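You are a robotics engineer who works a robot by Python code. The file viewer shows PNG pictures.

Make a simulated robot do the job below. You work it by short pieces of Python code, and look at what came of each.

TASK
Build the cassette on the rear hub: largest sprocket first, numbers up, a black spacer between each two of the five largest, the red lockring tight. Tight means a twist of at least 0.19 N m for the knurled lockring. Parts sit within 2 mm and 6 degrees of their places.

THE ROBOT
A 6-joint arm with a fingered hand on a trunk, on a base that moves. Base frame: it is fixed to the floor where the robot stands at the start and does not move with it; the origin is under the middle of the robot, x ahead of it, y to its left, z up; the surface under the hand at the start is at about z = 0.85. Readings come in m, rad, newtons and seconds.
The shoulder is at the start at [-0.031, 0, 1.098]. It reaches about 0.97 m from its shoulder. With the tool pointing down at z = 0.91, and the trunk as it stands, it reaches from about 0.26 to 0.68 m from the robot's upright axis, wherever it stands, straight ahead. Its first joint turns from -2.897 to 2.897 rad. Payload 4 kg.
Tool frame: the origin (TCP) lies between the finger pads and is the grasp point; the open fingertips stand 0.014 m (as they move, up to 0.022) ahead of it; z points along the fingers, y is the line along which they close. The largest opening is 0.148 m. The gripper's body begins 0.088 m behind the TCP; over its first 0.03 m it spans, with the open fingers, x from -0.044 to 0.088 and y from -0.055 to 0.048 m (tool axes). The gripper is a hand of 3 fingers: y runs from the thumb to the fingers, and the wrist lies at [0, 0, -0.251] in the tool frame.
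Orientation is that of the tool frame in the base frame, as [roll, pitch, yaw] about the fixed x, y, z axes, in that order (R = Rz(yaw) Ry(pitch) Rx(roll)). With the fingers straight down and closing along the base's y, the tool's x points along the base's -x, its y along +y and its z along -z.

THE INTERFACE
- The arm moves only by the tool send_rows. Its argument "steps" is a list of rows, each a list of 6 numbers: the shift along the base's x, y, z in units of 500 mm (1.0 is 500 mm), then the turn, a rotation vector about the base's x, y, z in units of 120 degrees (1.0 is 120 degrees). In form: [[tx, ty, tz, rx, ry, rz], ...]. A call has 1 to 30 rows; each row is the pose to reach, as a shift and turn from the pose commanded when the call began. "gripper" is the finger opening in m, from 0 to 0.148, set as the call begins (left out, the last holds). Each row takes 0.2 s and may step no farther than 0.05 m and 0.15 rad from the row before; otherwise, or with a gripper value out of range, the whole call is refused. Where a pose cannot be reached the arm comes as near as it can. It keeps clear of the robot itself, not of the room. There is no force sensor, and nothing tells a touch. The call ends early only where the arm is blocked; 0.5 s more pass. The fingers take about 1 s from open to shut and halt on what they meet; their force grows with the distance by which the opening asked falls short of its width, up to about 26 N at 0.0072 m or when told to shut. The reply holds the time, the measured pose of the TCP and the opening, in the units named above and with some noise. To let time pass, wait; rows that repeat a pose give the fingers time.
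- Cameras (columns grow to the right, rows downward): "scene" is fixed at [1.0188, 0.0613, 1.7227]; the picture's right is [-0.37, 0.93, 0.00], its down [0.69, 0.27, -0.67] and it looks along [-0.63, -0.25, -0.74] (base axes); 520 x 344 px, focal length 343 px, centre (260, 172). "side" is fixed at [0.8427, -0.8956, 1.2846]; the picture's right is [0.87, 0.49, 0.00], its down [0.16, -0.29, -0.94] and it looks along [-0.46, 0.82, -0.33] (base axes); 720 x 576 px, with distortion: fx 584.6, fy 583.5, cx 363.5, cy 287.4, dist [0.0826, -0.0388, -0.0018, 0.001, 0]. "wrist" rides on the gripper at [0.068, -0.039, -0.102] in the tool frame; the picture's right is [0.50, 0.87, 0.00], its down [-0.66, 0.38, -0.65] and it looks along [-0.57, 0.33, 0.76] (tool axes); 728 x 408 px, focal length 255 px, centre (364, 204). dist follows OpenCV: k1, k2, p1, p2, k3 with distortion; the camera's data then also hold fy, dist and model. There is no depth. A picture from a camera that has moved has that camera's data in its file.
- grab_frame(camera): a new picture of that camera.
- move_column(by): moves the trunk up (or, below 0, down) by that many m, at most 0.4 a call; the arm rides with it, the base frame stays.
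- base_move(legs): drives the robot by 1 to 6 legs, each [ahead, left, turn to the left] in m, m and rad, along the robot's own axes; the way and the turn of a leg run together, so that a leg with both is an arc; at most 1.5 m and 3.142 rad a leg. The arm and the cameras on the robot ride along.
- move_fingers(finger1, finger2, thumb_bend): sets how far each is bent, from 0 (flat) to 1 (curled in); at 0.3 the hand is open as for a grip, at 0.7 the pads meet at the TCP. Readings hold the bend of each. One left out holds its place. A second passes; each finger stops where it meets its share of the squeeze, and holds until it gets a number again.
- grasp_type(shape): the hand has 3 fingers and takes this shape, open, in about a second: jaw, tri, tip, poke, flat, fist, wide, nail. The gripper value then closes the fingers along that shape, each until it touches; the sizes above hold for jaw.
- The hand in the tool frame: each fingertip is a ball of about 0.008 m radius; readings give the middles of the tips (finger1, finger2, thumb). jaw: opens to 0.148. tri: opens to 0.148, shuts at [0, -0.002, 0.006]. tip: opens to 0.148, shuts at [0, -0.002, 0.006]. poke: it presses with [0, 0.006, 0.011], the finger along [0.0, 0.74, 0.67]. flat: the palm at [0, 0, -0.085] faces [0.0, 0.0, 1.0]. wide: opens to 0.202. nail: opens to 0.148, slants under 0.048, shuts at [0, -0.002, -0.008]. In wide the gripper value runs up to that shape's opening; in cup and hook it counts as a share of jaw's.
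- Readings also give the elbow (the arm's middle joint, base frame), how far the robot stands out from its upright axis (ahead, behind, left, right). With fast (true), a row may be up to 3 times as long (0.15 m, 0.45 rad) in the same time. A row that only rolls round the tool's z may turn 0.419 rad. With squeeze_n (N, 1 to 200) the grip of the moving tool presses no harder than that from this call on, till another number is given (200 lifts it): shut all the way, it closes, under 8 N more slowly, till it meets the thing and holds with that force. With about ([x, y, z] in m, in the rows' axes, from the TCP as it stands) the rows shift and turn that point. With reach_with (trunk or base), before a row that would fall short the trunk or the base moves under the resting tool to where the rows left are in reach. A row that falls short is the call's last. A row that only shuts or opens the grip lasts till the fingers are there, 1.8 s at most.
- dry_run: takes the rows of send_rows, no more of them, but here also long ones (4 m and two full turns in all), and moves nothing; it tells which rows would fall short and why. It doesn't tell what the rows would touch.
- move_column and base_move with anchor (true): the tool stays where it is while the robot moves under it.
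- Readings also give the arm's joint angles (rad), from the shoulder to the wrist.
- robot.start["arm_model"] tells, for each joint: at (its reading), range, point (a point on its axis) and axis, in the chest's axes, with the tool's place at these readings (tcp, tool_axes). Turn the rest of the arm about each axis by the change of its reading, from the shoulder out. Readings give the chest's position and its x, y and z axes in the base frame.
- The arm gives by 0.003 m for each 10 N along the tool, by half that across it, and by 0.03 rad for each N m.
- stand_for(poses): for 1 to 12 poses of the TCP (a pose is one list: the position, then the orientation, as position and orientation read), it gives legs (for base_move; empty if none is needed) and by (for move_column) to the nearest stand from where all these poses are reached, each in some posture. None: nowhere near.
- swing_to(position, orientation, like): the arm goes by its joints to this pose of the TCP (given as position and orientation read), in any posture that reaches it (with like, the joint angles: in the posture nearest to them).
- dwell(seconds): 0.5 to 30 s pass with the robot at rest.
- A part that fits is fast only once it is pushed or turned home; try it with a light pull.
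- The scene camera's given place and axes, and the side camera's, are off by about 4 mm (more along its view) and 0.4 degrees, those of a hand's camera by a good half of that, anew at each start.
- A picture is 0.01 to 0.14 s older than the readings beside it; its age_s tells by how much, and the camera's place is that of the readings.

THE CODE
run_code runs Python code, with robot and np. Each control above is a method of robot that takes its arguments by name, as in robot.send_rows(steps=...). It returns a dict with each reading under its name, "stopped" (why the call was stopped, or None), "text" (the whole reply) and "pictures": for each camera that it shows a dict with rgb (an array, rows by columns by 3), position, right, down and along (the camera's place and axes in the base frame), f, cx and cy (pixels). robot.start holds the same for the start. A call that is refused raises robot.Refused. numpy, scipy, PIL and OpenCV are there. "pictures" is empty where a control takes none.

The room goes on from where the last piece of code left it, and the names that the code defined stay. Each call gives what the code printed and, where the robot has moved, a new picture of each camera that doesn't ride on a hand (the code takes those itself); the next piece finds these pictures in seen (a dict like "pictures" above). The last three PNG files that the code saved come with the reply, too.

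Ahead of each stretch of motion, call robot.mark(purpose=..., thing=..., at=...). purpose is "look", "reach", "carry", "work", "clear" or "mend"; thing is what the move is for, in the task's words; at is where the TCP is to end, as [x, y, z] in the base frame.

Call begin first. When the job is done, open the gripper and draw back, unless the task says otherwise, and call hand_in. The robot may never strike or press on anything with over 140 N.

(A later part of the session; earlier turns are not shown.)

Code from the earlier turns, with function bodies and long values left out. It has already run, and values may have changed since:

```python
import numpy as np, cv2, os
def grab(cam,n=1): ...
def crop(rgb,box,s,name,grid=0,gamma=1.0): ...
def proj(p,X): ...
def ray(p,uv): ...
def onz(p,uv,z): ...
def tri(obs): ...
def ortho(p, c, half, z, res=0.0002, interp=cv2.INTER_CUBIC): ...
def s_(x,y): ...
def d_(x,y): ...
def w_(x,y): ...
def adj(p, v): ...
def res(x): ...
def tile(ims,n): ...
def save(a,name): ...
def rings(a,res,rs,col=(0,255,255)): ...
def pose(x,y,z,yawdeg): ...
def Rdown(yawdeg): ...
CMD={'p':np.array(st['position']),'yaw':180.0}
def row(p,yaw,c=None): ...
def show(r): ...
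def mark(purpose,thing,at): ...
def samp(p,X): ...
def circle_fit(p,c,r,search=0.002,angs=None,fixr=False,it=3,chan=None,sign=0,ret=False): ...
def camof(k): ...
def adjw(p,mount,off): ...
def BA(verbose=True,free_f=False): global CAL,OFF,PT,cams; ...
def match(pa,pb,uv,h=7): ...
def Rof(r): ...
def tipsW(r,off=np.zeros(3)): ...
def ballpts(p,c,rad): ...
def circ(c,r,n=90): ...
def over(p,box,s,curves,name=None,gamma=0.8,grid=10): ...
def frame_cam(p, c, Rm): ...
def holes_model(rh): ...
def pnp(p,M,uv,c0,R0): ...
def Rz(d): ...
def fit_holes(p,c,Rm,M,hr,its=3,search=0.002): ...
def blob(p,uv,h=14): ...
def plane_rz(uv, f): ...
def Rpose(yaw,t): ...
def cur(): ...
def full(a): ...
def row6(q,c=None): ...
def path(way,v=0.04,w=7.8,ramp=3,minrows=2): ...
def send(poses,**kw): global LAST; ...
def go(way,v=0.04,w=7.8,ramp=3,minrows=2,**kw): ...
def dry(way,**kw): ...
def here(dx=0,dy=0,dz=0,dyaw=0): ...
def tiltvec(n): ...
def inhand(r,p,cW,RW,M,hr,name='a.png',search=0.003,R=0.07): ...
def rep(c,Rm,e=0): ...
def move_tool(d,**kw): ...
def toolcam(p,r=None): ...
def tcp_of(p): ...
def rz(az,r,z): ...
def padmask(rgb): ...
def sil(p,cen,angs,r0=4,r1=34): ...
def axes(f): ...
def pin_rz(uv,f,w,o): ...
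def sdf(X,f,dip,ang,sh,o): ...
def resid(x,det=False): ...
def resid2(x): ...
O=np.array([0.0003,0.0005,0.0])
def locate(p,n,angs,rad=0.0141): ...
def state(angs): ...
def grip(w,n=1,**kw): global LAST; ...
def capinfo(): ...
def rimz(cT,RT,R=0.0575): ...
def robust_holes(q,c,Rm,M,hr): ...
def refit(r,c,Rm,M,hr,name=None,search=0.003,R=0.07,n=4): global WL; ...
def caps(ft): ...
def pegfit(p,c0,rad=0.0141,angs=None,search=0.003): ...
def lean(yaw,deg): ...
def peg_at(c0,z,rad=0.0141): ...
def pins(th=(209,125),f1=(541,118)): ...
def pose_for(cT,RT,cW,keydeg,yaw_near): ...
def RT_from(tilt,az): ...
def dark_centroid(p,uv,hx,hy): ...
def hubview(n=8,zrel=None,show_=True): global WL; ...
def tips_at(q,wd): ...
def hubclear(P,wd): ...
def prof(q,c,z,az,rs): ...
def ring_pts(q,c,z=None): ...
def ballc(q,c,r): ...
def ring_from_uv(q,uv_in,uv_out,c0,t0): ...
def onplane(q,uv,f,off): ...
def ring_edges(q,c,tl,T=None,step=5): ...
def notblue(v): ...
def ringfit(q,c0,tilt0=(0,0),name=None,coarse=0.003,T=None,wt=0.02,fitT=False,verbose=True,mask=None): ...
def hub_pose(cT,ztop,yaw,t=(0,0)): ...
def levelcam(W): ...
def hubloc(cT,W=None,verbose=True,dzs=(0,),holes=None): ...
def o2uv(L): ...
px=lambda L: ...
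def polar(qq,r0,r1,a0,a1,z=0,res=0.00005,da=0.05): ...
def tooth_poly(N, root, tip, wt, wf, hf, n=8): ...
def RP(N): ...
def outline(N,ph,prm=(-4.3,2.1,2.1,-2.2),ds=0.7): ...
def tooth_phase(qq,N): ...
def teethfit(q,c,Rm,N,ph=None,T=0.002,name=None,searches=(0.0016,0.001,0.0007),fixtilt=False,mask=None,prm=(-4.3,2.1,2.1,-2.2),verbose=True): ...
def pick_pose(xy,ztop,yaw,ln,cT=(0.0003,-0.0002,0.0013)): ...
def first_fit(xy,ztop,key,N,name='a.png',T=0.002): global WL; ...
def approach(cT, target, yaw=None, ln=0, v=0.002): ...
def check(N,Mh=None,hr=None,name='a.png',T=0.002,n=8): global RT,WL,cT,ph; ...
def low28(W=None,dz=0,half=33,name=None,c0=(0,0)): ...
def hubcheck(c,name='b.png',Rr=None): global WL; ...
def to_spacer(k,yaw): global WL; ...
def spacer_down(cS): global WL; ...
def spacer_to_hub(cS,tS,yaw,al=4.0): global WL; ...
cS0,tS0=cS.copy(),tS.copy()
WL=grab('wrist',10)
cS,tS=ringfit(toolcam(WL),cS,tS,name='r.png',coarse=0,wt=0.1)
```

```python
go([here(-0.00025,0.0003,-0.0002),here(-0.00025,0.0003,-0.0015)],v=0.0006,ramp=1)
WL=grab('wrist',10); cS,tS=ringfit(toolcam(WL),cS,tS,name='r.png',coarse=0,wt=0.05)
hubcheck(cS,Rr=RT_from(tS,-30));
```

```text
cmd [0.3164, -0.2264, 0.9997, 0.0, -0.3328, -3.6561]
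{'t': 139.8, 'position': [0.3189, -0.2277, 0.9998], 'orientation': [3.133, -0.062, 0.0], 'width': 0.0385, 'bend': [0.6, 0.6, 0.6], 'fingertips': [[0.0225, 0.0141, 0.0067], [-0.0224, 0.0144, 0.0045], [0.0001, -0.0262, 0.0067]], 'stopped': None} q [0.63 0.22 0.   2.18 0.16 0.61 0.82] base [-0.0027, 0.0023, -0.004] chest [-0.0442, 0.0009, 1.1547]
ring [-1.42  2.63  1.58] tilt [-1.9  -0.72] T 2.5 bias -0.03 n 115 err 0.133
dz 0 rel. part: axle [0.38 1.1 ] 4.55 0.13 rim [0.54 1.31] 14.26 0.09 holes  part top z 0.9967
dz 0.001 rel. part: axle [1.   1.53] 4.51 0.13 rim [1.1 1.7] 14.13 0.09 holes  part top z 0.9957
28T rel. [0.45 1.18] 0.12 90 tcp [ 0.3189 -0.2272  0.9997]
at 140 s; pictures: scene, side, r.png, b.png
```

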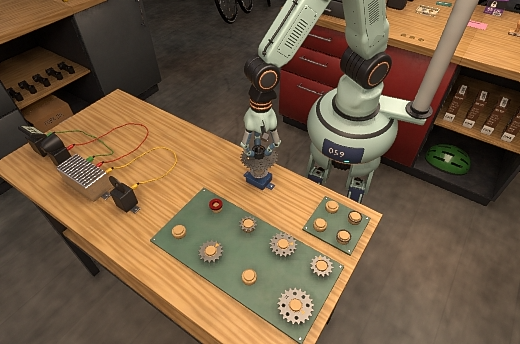

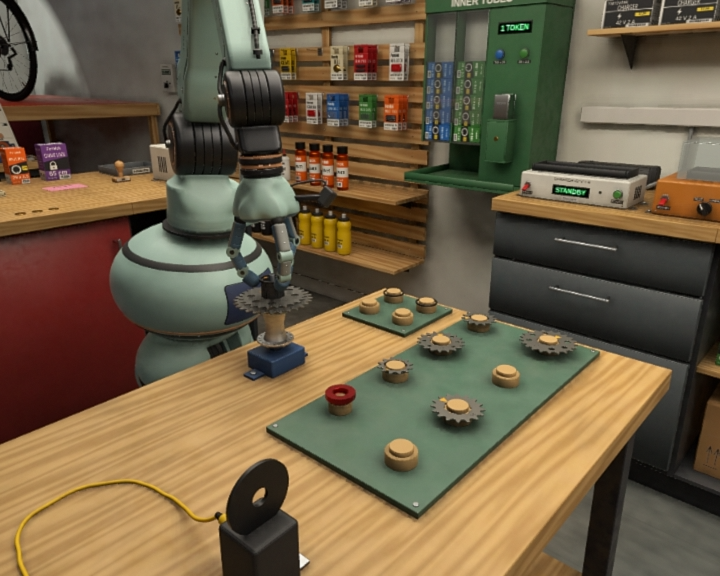

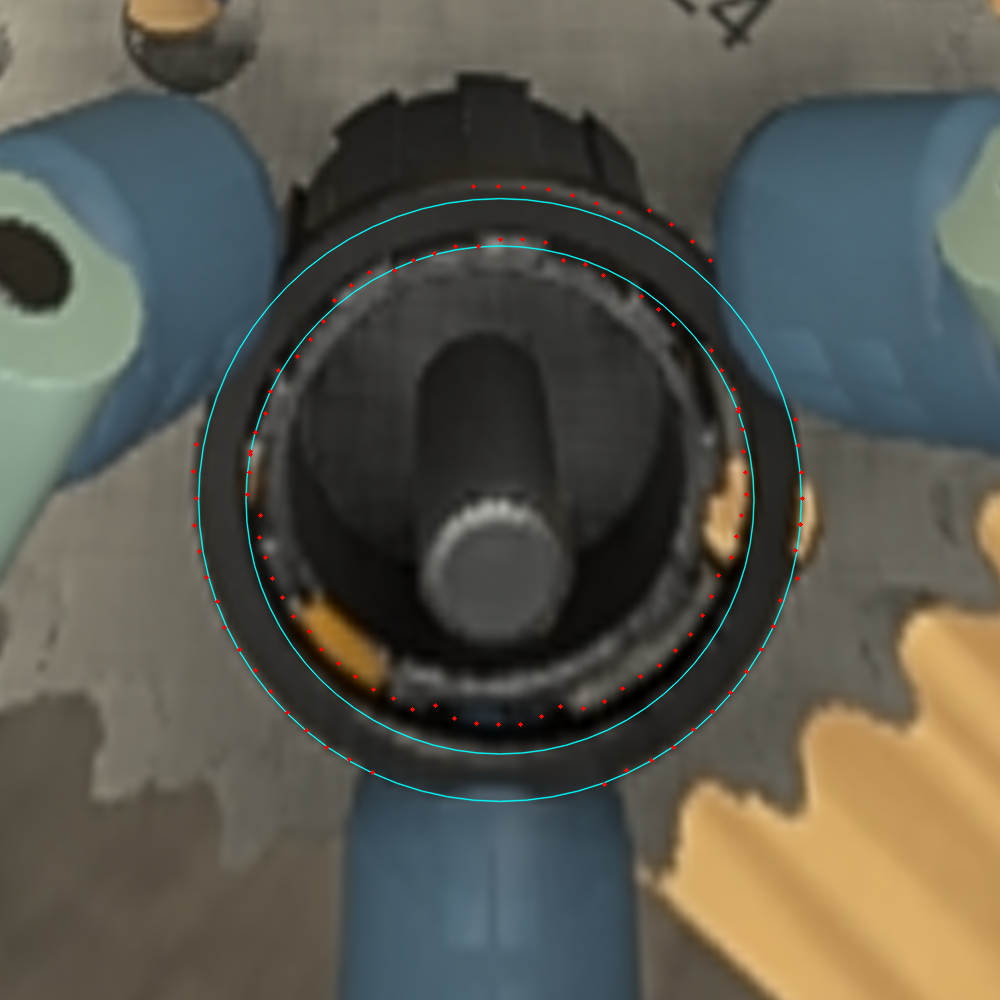

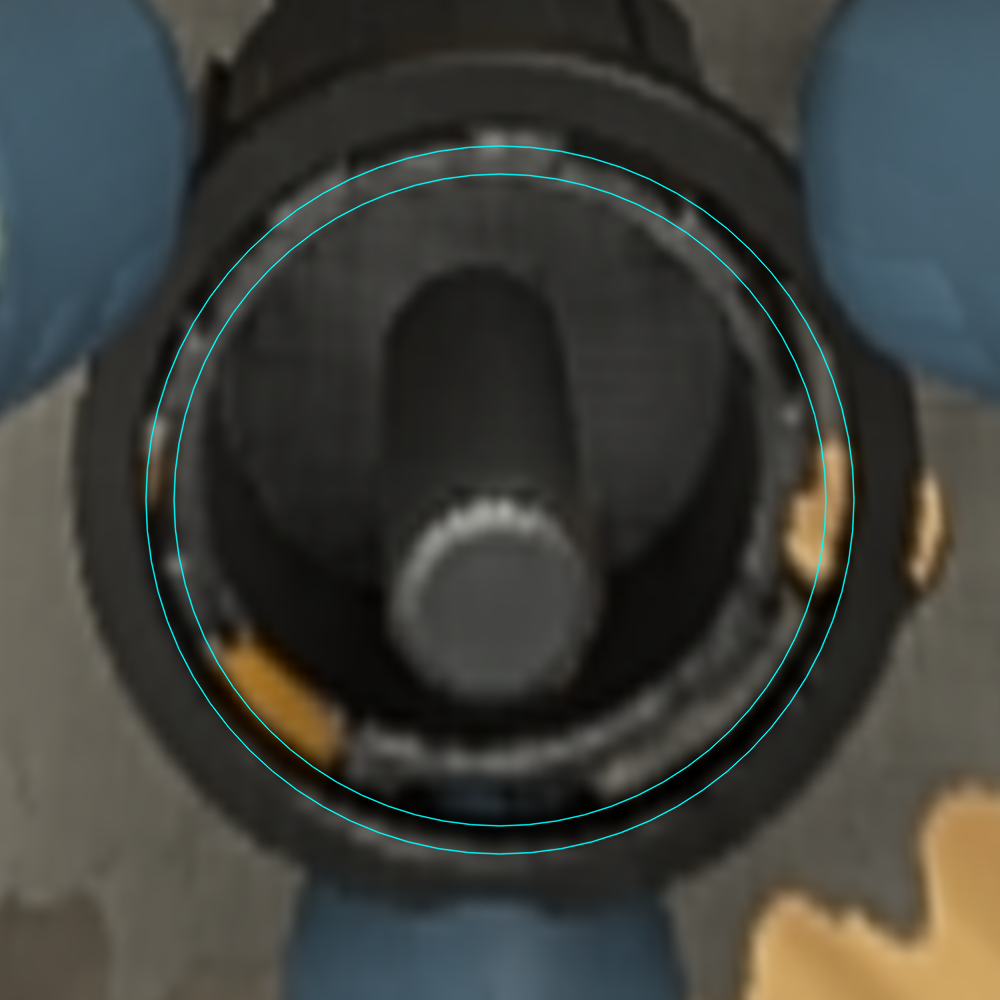

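```python
q=toolcam(WL); qq=frame_cam(q,cS,RT_from(tS,-30))
def o2(L,res): return proj(qq,np.array([[(500-v)*res,(500-u)*res,0] for u,v in L]))
uout=o2([(500,50),(400,62),(620,72),(700,110),(73,480),(85,600),(150,745),(260,850),(740,845),(850,730),(905,610),(920,470)],0.00005)
uin=o2([(500,122),(400,135),(600,137),(300,188),(700,195)],0.00005)
c3,t3,e=ring_from_uv(q,uin,uout,cS,tS); print(np.round(c3*1000,2),t3,e)
hubcheck(c3,Rr=RT_from(t3,-30))
Lq,Rm=levelcam(WL); print('normal',np.round(np.degrees((Rm@RT_from(t3,-30))[:2,2]),2))
crop(WL['rgb'],(315,135,425,235),10,'w.png',10,0.5);
```

```text
[-0.65  1.92  1.14] [-3.89276443  0.38489957] 0.09086670374866607
dz 0 rel. part: axle [-0.36  0.39] 4.56 0.13 rim [-0.21  0.61] 14.26 0.1 holes  part top z 0.9972
dz 0.001 rel. part: axle [0.26 0.82] 4.51 0.13 rim [0.35 1.  ] 14.13 0.09 holes  part top z 0.9962
28T rel. [-0.3   0.48] 0.12 90 tcp [ 0.3189 -0.2272  0.9997]
normal [0.3  0.81]
at 140 s; pictures: b.png, w.png
```

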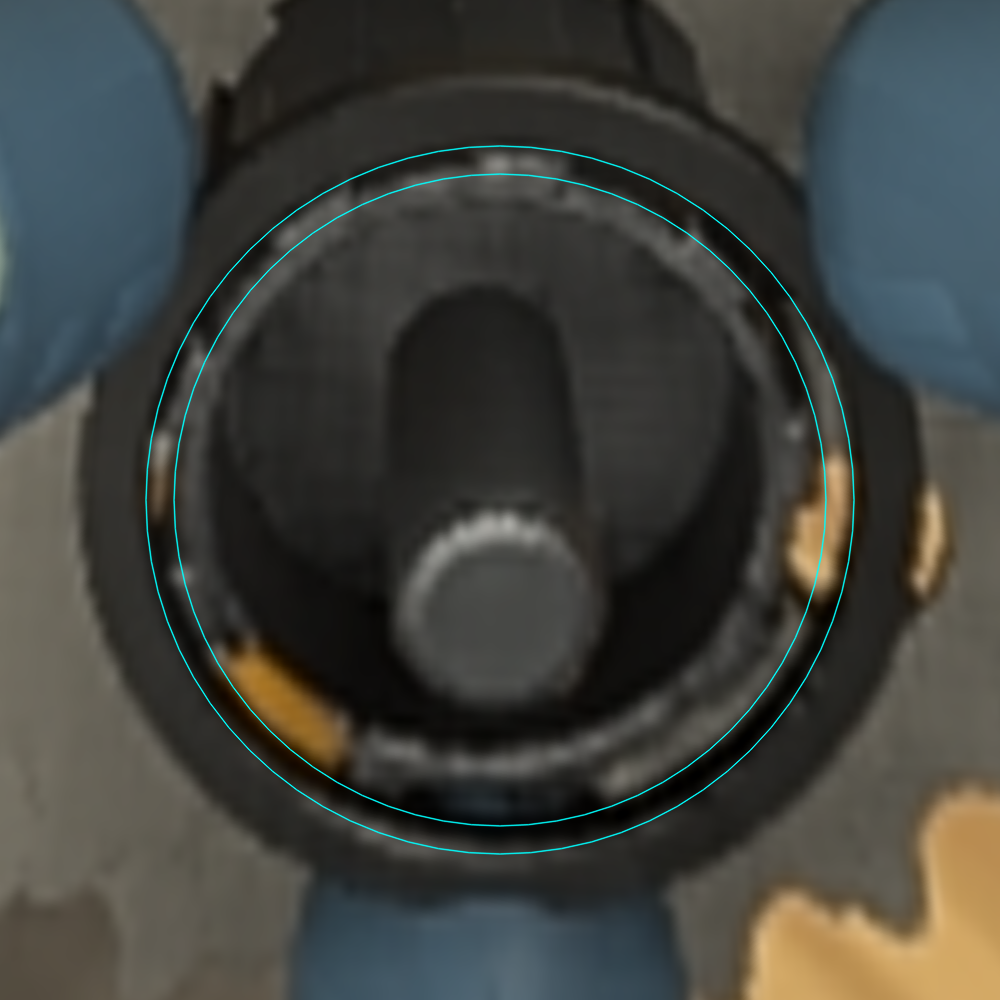

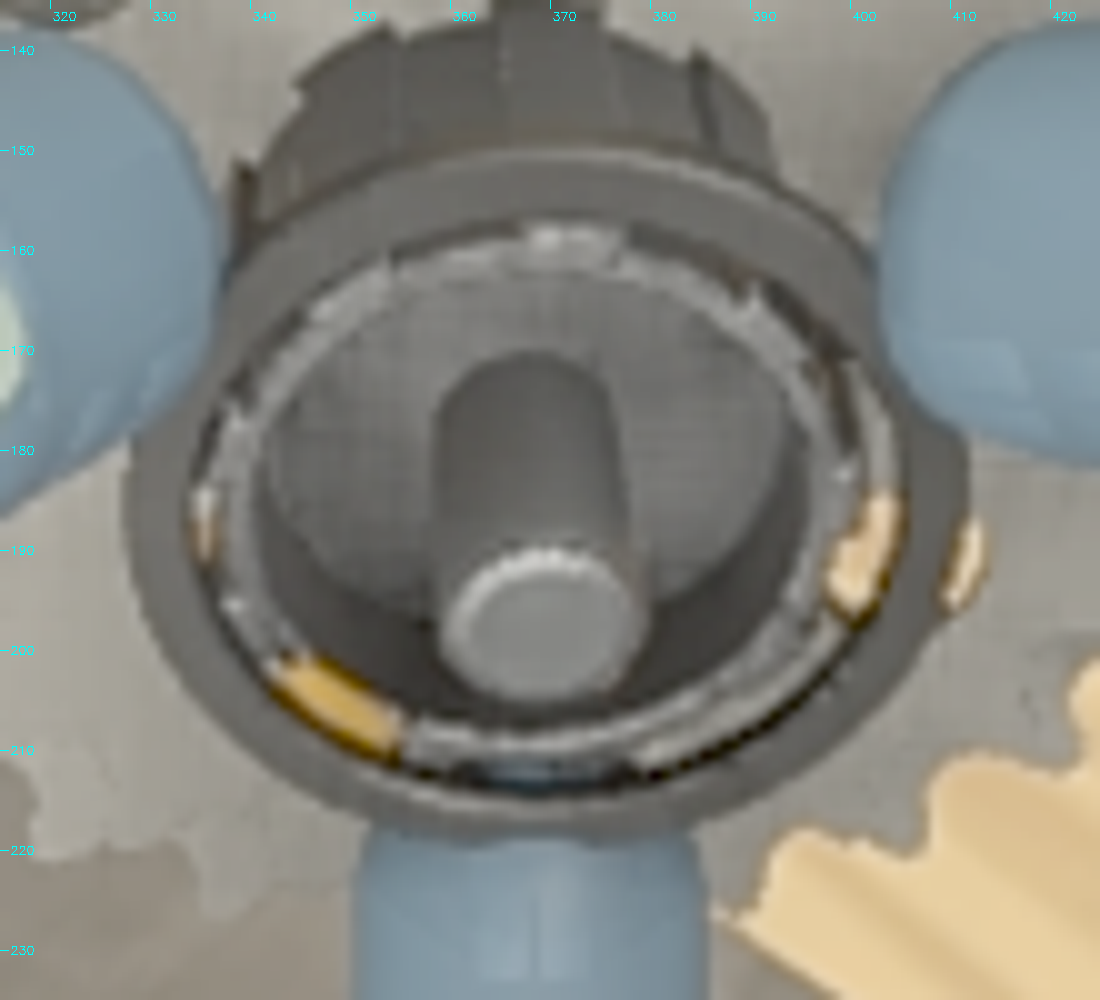

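```python
go([here(-0.00036,0.00054,0)],v=0.0003,ramp=1)
WL=grab('wrist',10); cS,tS=ringfit(toolcam(WL),c3,t3,name='r.png',coarse=0,wt=0.05)
hubcheck(cS,Rr=RT_from(tS,-30))
crop(WL['rgb'],(315,135,425,235),10,'w.png',10,0.5);
```

```text
cmd [0.3161, -0.2259, 0.9997, 0.0, -0.3328, -3.6561]
{'t': 140.5, 'position': [0.3177, -0.2265, 0.9991], 'orientation': [3.133, -0.065, 0.001], 'width': 0.0389, 'bend': [0.6, 0.6, 0.6], 'fingertips': [[0.0225, 0.0141, 0.0067], [-0.0224, 0.0144, 0.0045], [0.0001, -0.0262, 0.0067]], 'stopped': None} q [0.63 0.22 0.   2.18 0.16 0.61 0.82] base [-0.0027, 0.0023, -0.004] chest [-0.0441, 0.0008, 1.1547]
ring [-0.24  2.    0.75] tilt [-3.25  1.03] T 2.5 bias -0.03 n 108 err 0.104
dz 0 rel. part: axle [-0.5  -0.55] 4.52 0.11 rim [-0.33 -0.37] 14.42 0.08 holes  part top z 0.9976
dz 0.001 rel. part: axle [ 0.11 -0.11] 4.48 0.11 rim [0.23 0.03] 14.29 0.08 holes  part top z 0.9966
28T rel. [-0.15 -0.28] 0.12 88 tcp [ 0.318  -0.2271  0.9983]
at 141 s; pictures: scene, side, r.png, b.png, w.png
```

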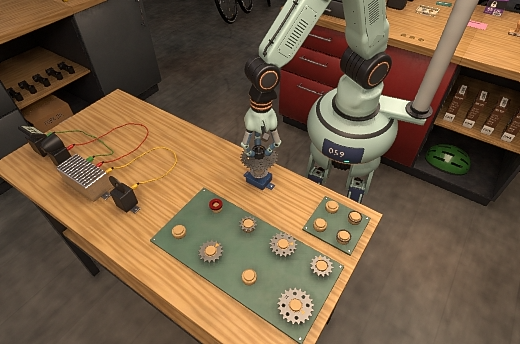

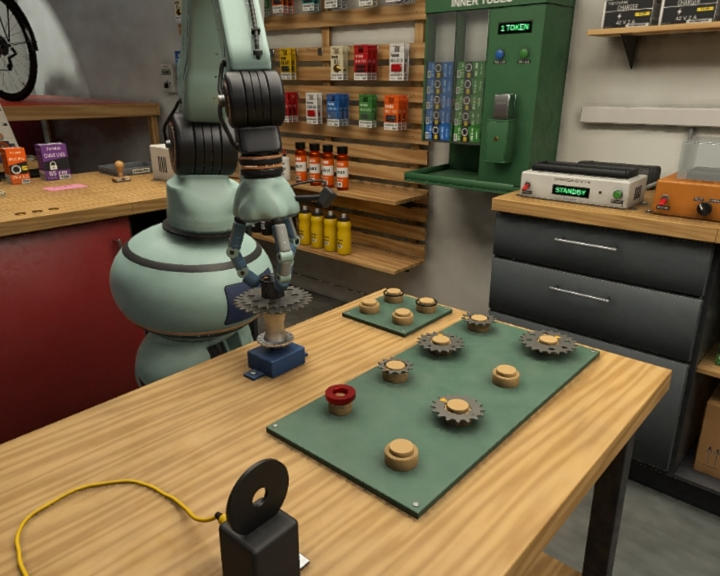

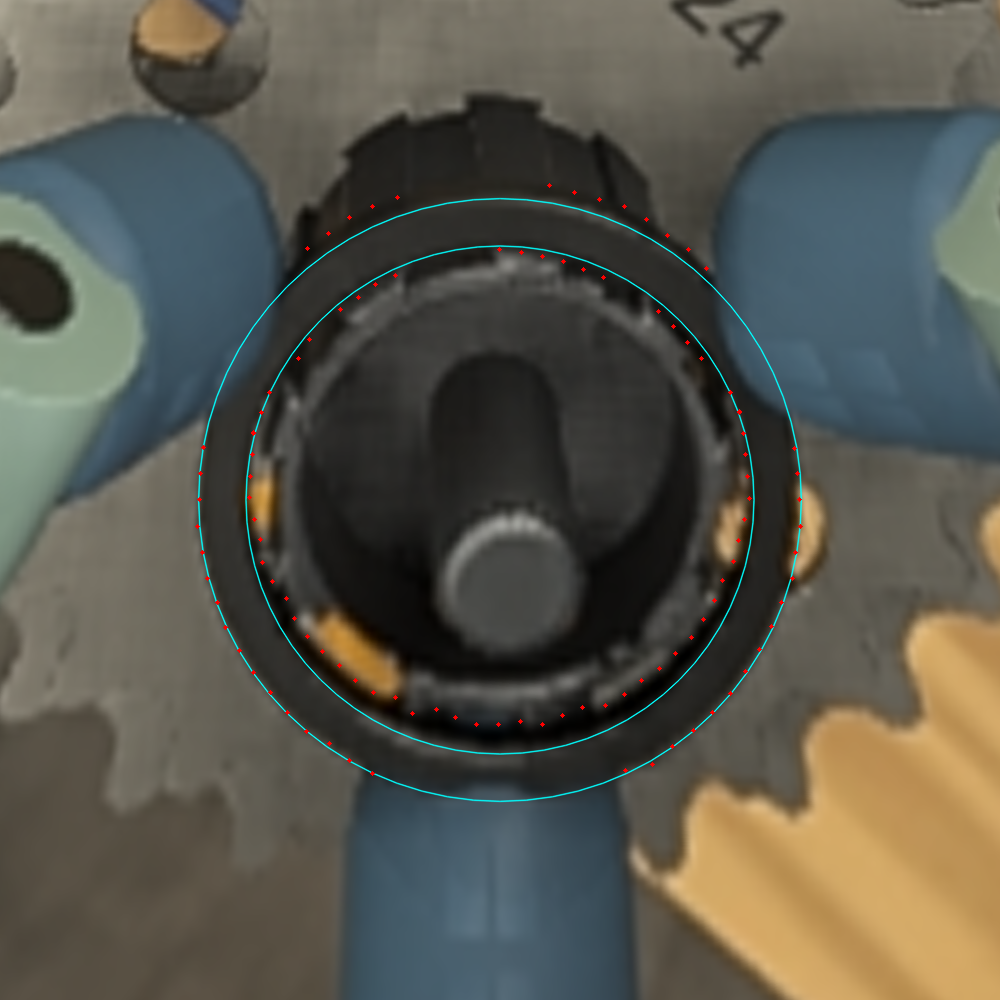

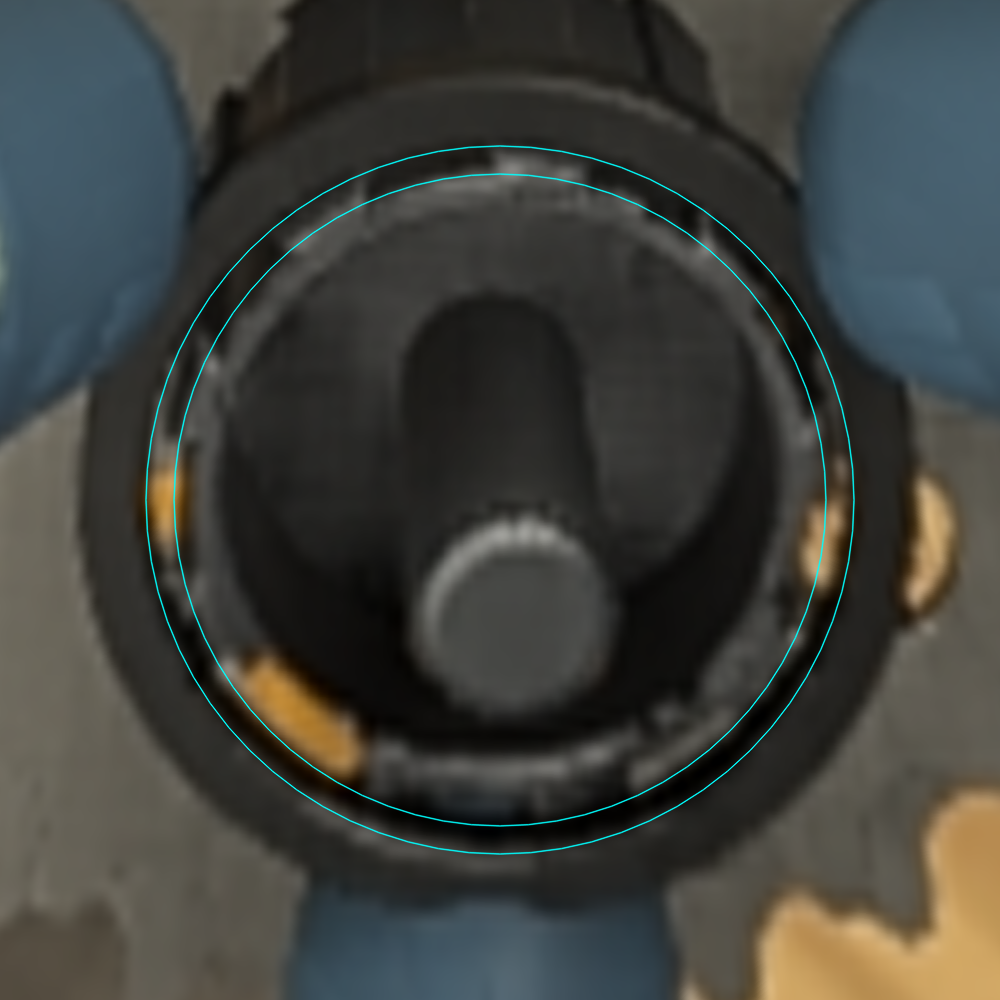

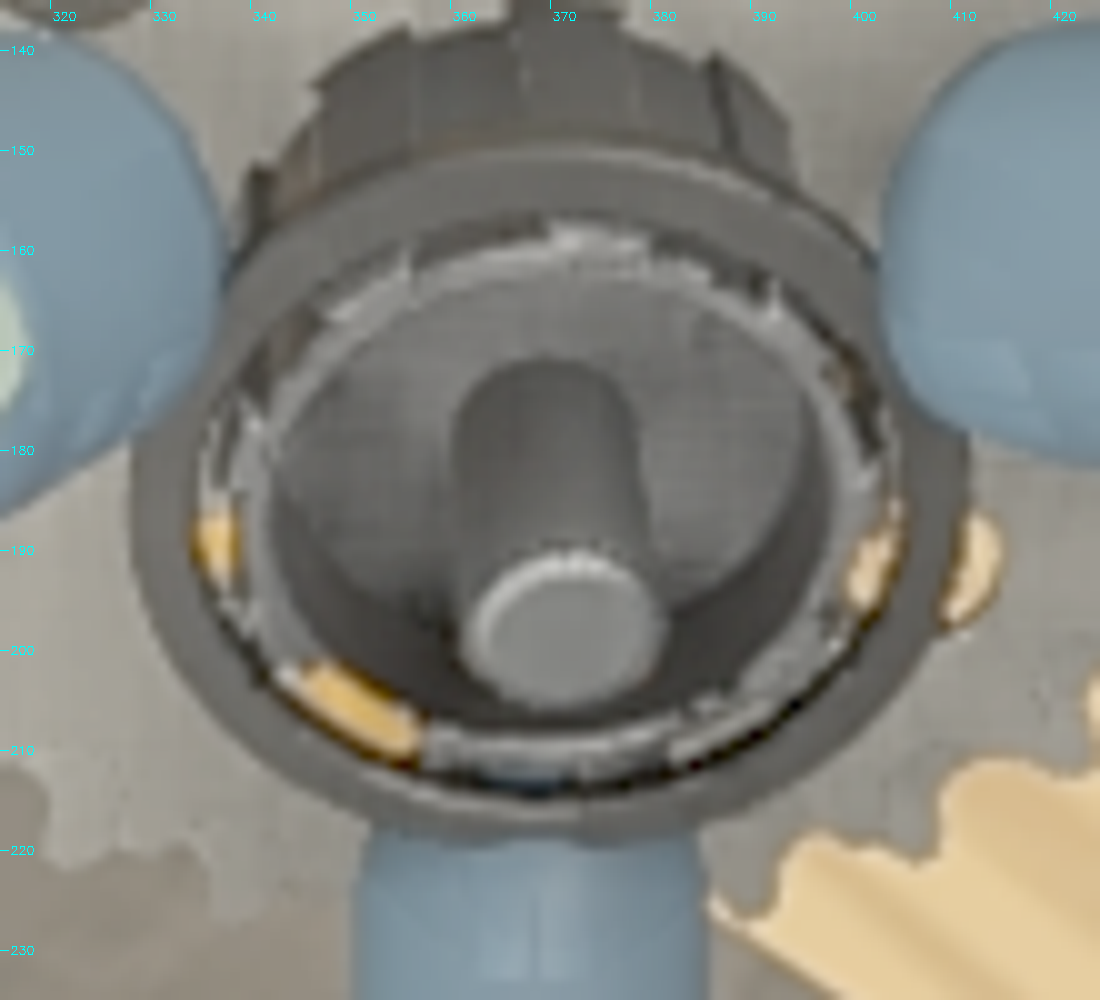

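```python
go([here(0,-0.0001,-0.003)],v=0.001,ramp=1)
WL=grab('wrist',10); cS,tS=ringfit(toolcam(WL),cS,tS,name='r.png',coarse=0,wt=0.05)
hubcheck(cS,Rr=RT_from(tS,-30),name=None)
crop(WL['rgb'],(315,135,425,235),10,'w.png',10,0.5);
```

```text
cmd [0.3161, -0.226, 0.9967, 0.0, -0.3328, -3.6561]
{'t': 141.6, 'position': [0.3172, -0.2264, 0.999], 'orientation': [3.133, -0.065, 0.001], 'width': 0.0378, 'bend': [0.6, 0.61, 0.6], 'fingertips': [[0.0225, 0.0141, 0.0067], [-0.0215, 0.0134, 0.0052], [0.0, -0.025, 0.006]], 'stopped': None} q [0.63 0.22 0.   2.18 0.16 0.6  0.81] base [-0.0027, 0.0023, -0.004] chest [-0.044, 0.0009, 1.1547]
ring [-0.83  1.97 -0.21] tilt [-2.07 -0.86] T 2.5 bias 0.36 n 98 err 0.155
dz 0 rel. part: axle [ 0.5  -0.26] 4.51 0.12 rim [ 0.64 -0.09] 14.28 0.08 holes  part top z 0.9955
dz 0.001 rel. part: axle [1.13 0.19] 4.46 0.12 rim [1.21 0.32] 14.14 0.08 holes  part top z 0.9945
28T rel. [ 0.63 -0.21] 0.13 88 tcp [ 0.3186 -0.2263  0.9959]
at 142 s; pictures: scene, side, r.png, w.png
```

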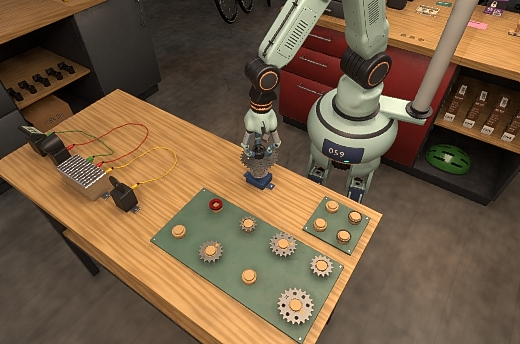

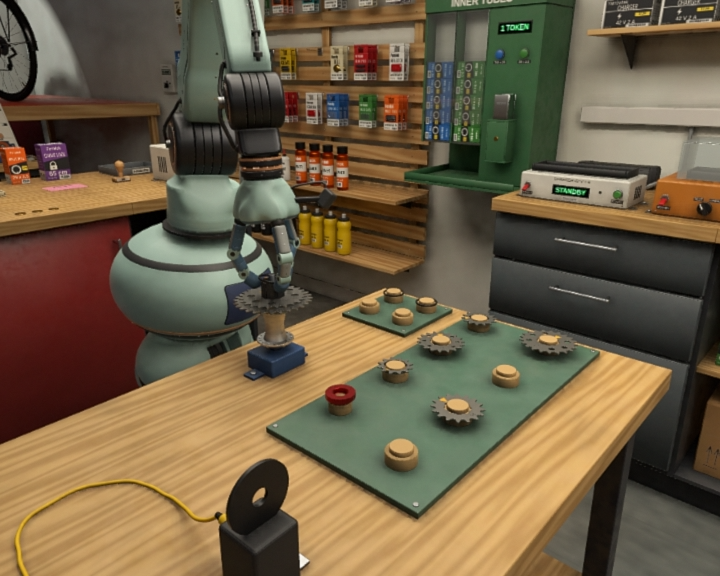

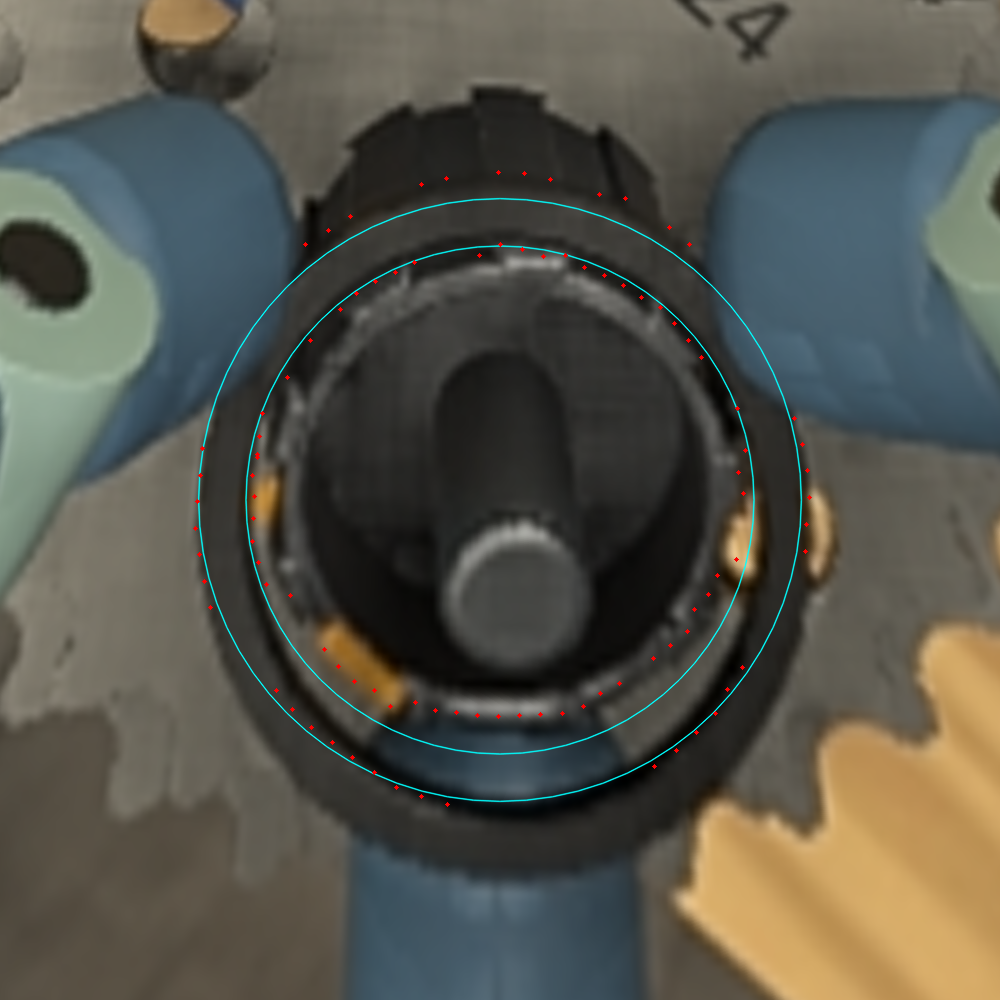

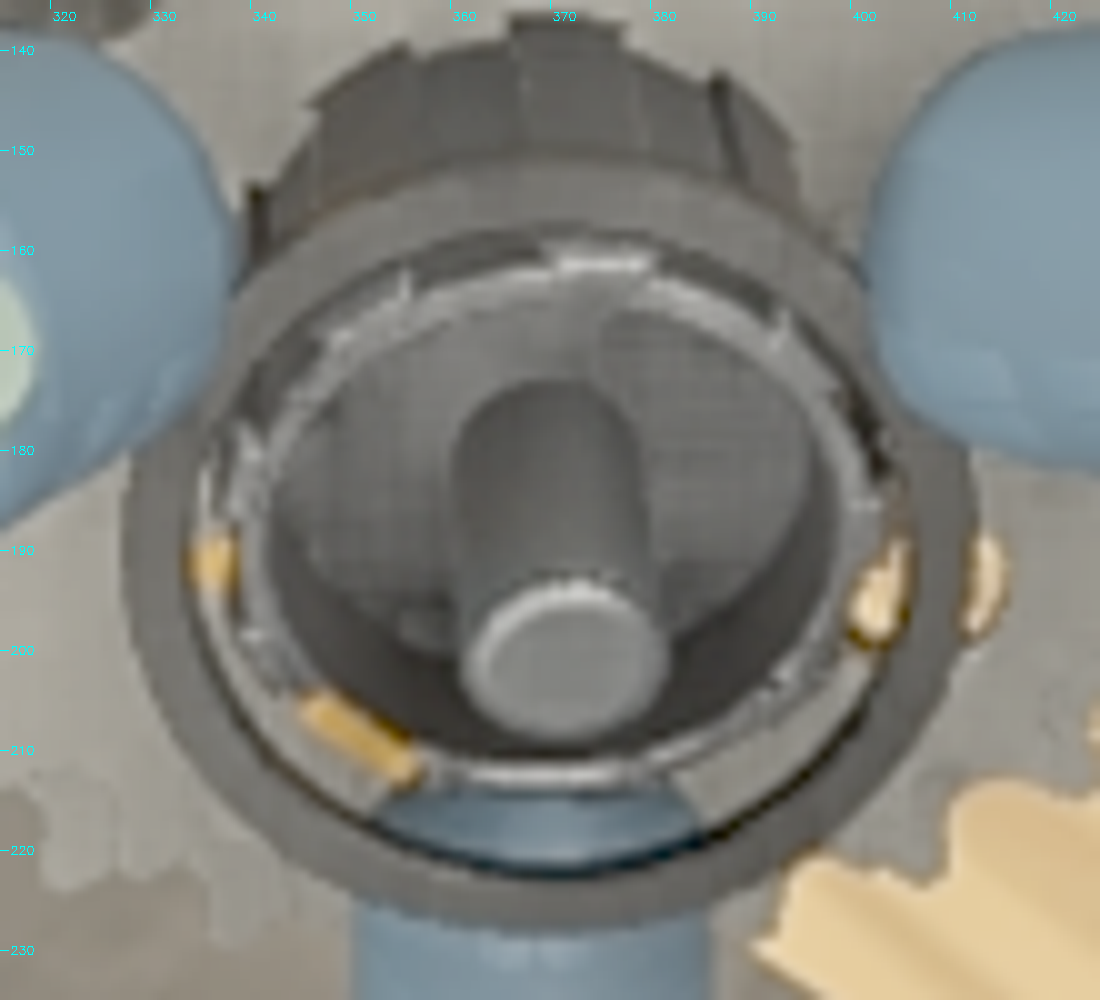

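```python
mark('clear','black spacer',[0.3155,-0.2278,1.018])
grip(0.054,n=2)
WL=grab('wrist',8); crop(WL['rgb'],(290,105,450,245),7,'w.png',10,0.55);
```

```text
{'t': 142.8, 'position': [0.3171, -0.2263, 0.9986], 'orientation': [3.133, -0.065, 0.001], 'width': 0.0537, 'bend': [0.55, 0.56, 0.55], 'fingertips': [[0.0305, 0.0173, 0.0063], [-0.0303, 0.017, 0.0058], [0.0009, -0.0347, 0.0053]], 'stopped': None} q [0.63 0.22 0.   2.19 0.16 0.6  0.81] base [-0.0027, 0.0023, -0.004] chest [-0.044, 0.0009, 1.1547]
at 143 s; pictures: scene, side, w.png
```

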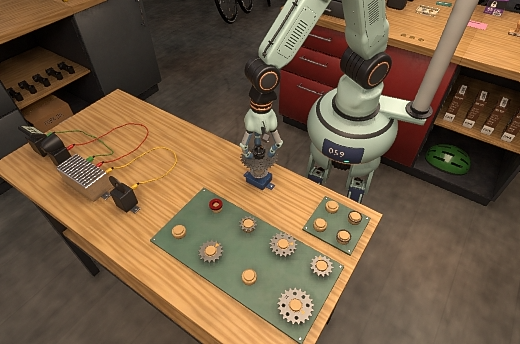

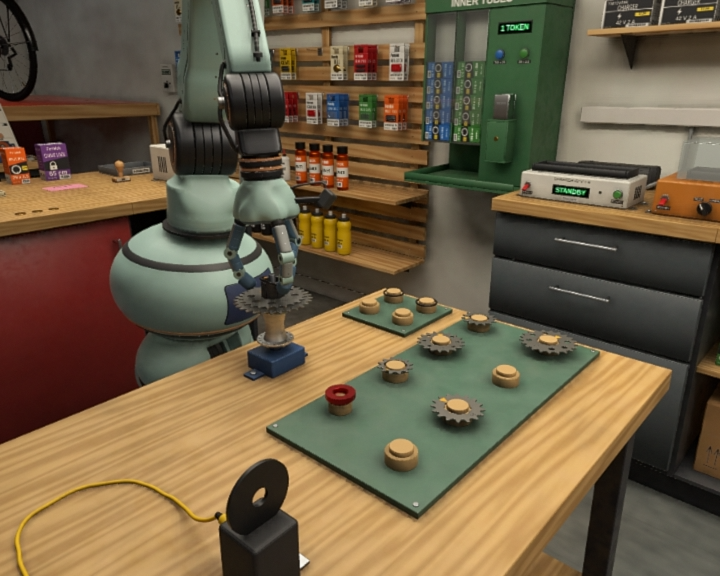

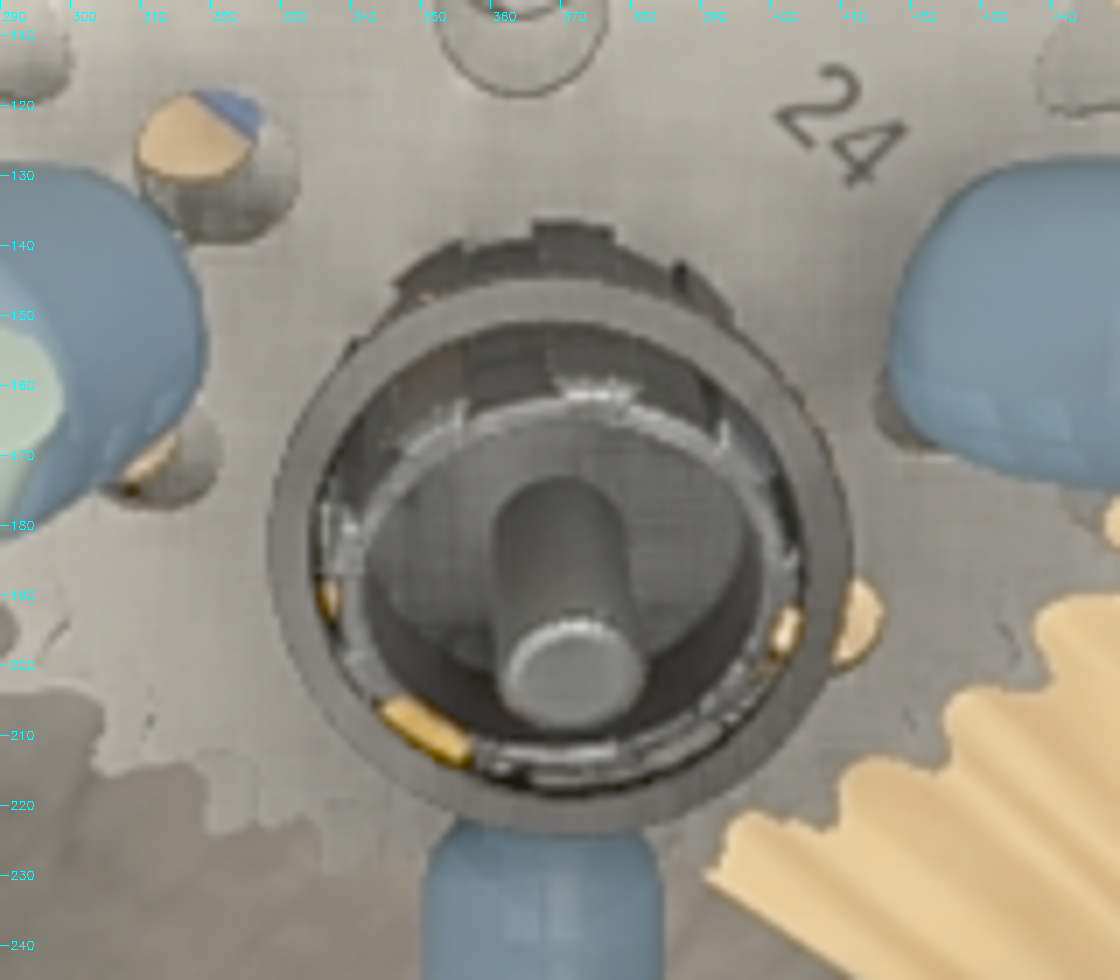

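```python
q=toolcam(WL); px=lambda L:np.array(L)/7+[290,105]
uin=px([(545,321),(440,345),(660,348),(360,410),(740,410)]); uout=px([(540,277),(267,540),(853,545),(300,670),(810,690),(400,780),(700,795),(560,833)])
c3,t3,e=ring_from_uv(q,uin,uout,[0,0,0.002],(-15,9)); print(np.round(c3*1000,2),t3,e)
hubcheck(c3,name=None); Lq,Rm=levelcam(WL); n=Rm@RT_from(t3,-30)[:,2]; print('tilt',np.degrees(np.arccos(n[2])),'high side az',np.degrees(np.arctan2(-n[1],-n[0])))
hi=-n[:2]/np.linalg.norm(n[:2])
Lq,Rm=levelcam(WL); k,_,_=low28(dz=0.0005); hubC=CMD['p'][:2]+(k-Rm@O)[:2]; print(hubC)
```

```text
[-0.66  1.57  3.05] [-13.29217068  15.60826503] 0.1474514015234561
dz 0 rel. part: axle [ 0.04 -0.81] 4.52 0.12 rim [ 0.17 -0.58] 14.33 0.09 holes  part top z 0.9923
dz 0.001 rel. part: axle [ 0.67 -0.36] 4.47 0.13 rim [ 0.74 -0.17] 14.19 0.09 holes  part top z 0.9913
28T rel. [ 0.34 -0.66] 0.11 88 tcp [ 0.3185 -0.2263  0.9956]
tilt 17.93510424962174 high side az -120.81356074173277
[ 0.31565876 -0.22774327]
at 143 s; pictures: none, as the robot has not moved
```

```python
def tamp(hubC,hi,yaw):
    global WL
    mark('mend','black spacer',[*hubC,1.008])
    c0=cur(); st=hubC-0.0005*hi
    go([np.r_[c0[:2],1.012,c0[3:]],np.r_[st,1.0175,yaw,0,0]],v=0.015,ramp=2)
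    P=path([np.r_[st,1.0145,yaw,0,0],np.r_[hubC+0.0015*hi,1.0077,yaw,0,0]],v=0.0015,ramp=3)
    r=send(P,gripper=0.020,squeeze_n=10); show(r)
    WL=grab('wrist',8); crop(WL['rgb'],(290,95,450,235),7,'w.png',10,0.55)
    D=grab('side',8); crop(D['rgb'],(225,235,325,315),10,'d.png',10,0.7)
tamp(hubC,hi,29)
```

```text
cmd [0.3159, -0.2273, 1.0175, 29.0, 0.0, 0.0]
{'t': 144.3, 'position': [0.317, -0.2267, 1.0176], 'orientation': [3.142, 0.002, 0.504], 'width': 0.0537, 'bend': [0.56, 0.56, 0.55], 'fingertips': [[0.0305, 0.0173, 0.0063], [-0.0303, 0.017, 0.0058], [0.0009, -0.0347, 0.0053]], 'stopped': None} q [0.62 0.21 0.   2.12 0.08 0.74 0.39] base [-0.0027, 0.0023, -0.004] chest [-0.0441, 0.001, 1.1547]
{'t': 147.3, 'position': [0.3165, -0.2278, 1.0084], 'orientation': [3.142, 0.002, 0.506], 'width': 0.0207, 'bend': [0.64, 0.65, 0.65], 'fingertips': [[0.0161, 0.0093, 0.006], [-0.0149, 0.0087, 0.0052], [0.0002, -0.0179, 0.0059]], 'stopped': None} q [0.62 0.22 0.   2.13 0.09 0.71 0.38] base [-0.0027, 0.0023, -0.004] chest [-0.0439, 0.0011, 1.1547]
at 147 s; pictures: scene, side, w.png, d.png
```

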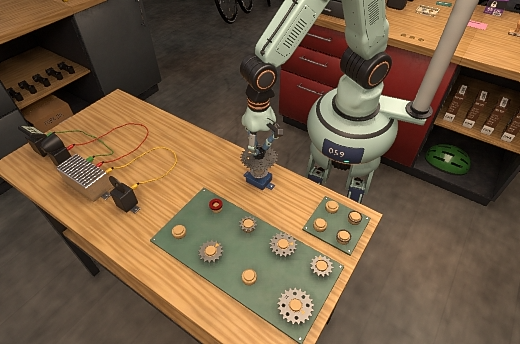

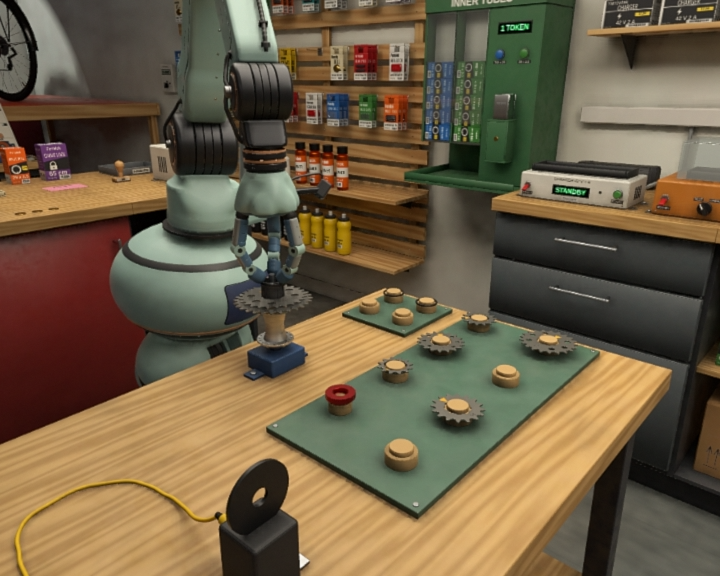

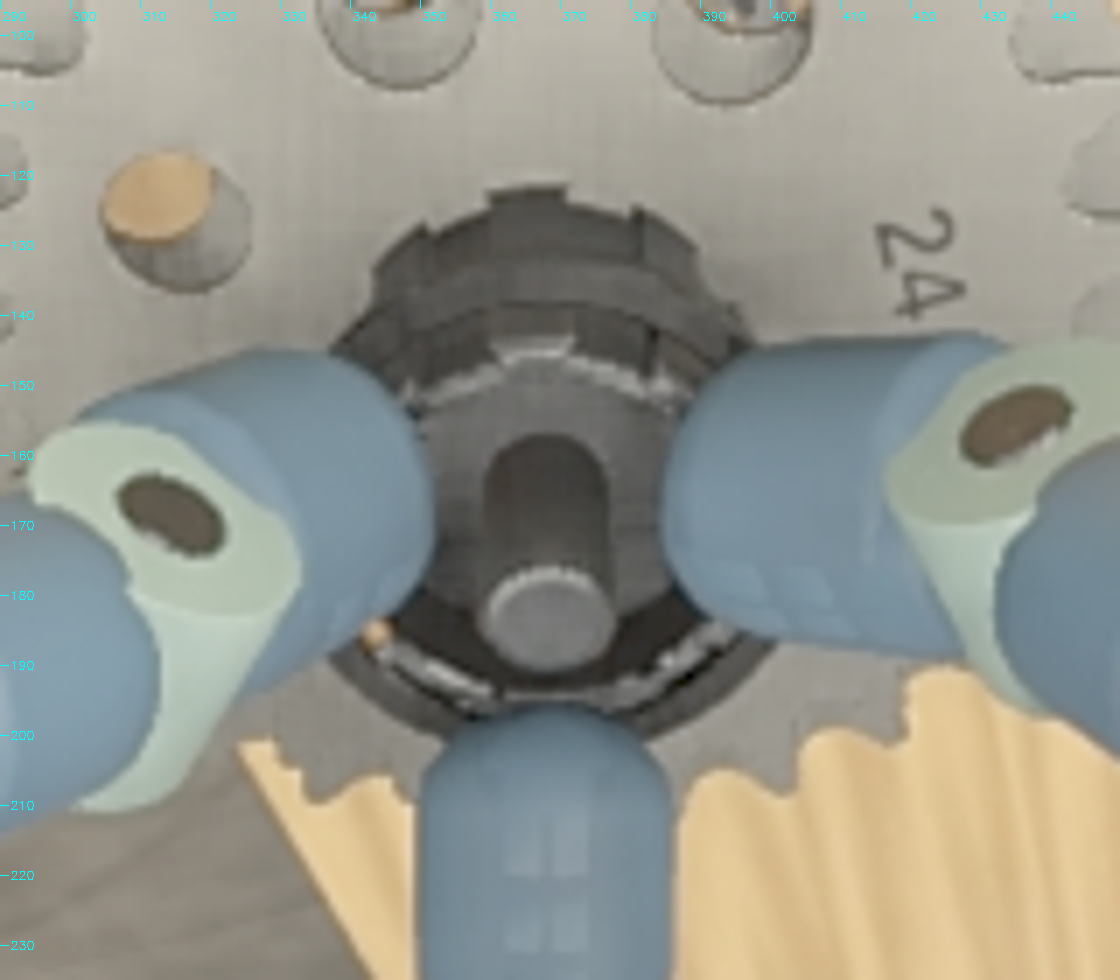

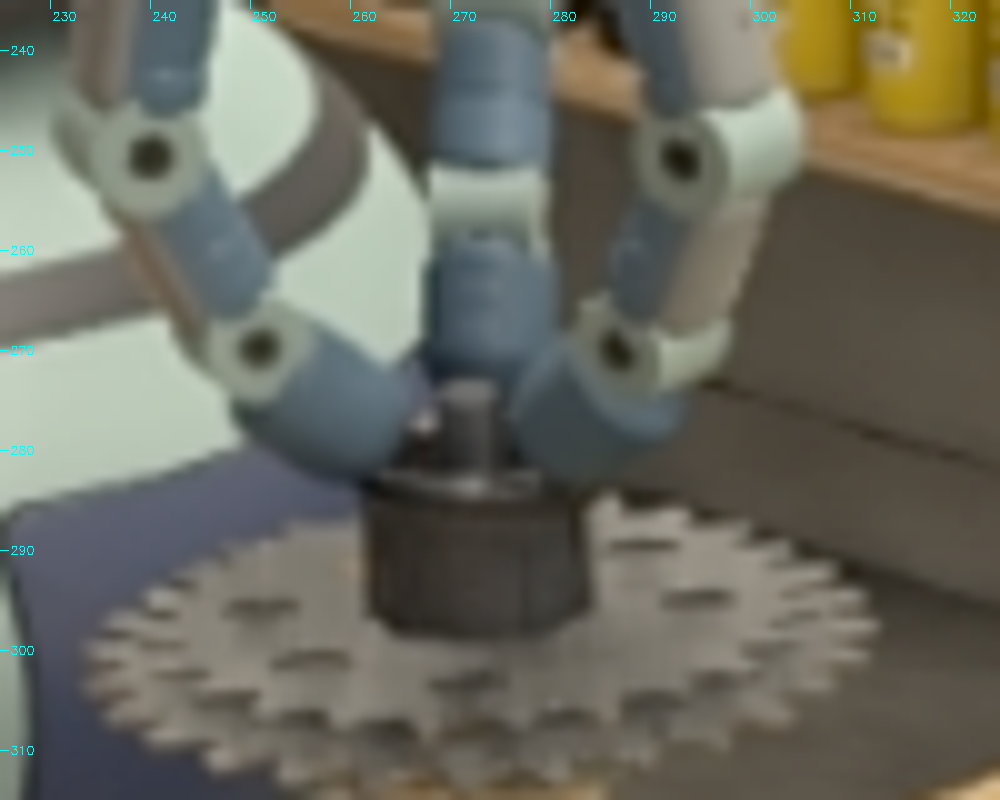

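```python
def pushon(hubC,z=0.999):
    global WL
    c0=cur()
    go([np.r_[hubC,c0[2]+0.0003,c0[3:]],np.r_[hubC,z,c0[3:]]],v=0.002,ramp=3,gripper=0.034)
    WL=grab('wrist',8); crop(WL['rgb'],(290,95,450,235),7,'w.png',10,0.55)
    D=grab('side',8); crop(D['rgb'],(225,235,325,315),10,'d.png',10,0.7)
pushon(hubC)
```

```text
cmd [0.3157, -0.2277, 0.999, 29.0, 0.0, 0.0]
{'t': 149.2, 'position': [0.3177, -0.2304, 0.9998], 'orientation': [3.142, 0.002, 0.506], 'width': 0.0336, 'bend': [0.61, 0.61, 0.61], 'fingertips': [[0.0222, 0.0128, 0.0065], [-0.0221, 0.012, 0.006], [0.0, -0.025, 0.0055]], 'stopped': None} q [0.62 0.24 0.   2.13 0.09 0.68 0.38] base [-0.0027, 0.0023, -0.004] chest [-0.044, 0.0009, 1.1547]
at 149 s; pictures: scene, side, w.png, d.png
```

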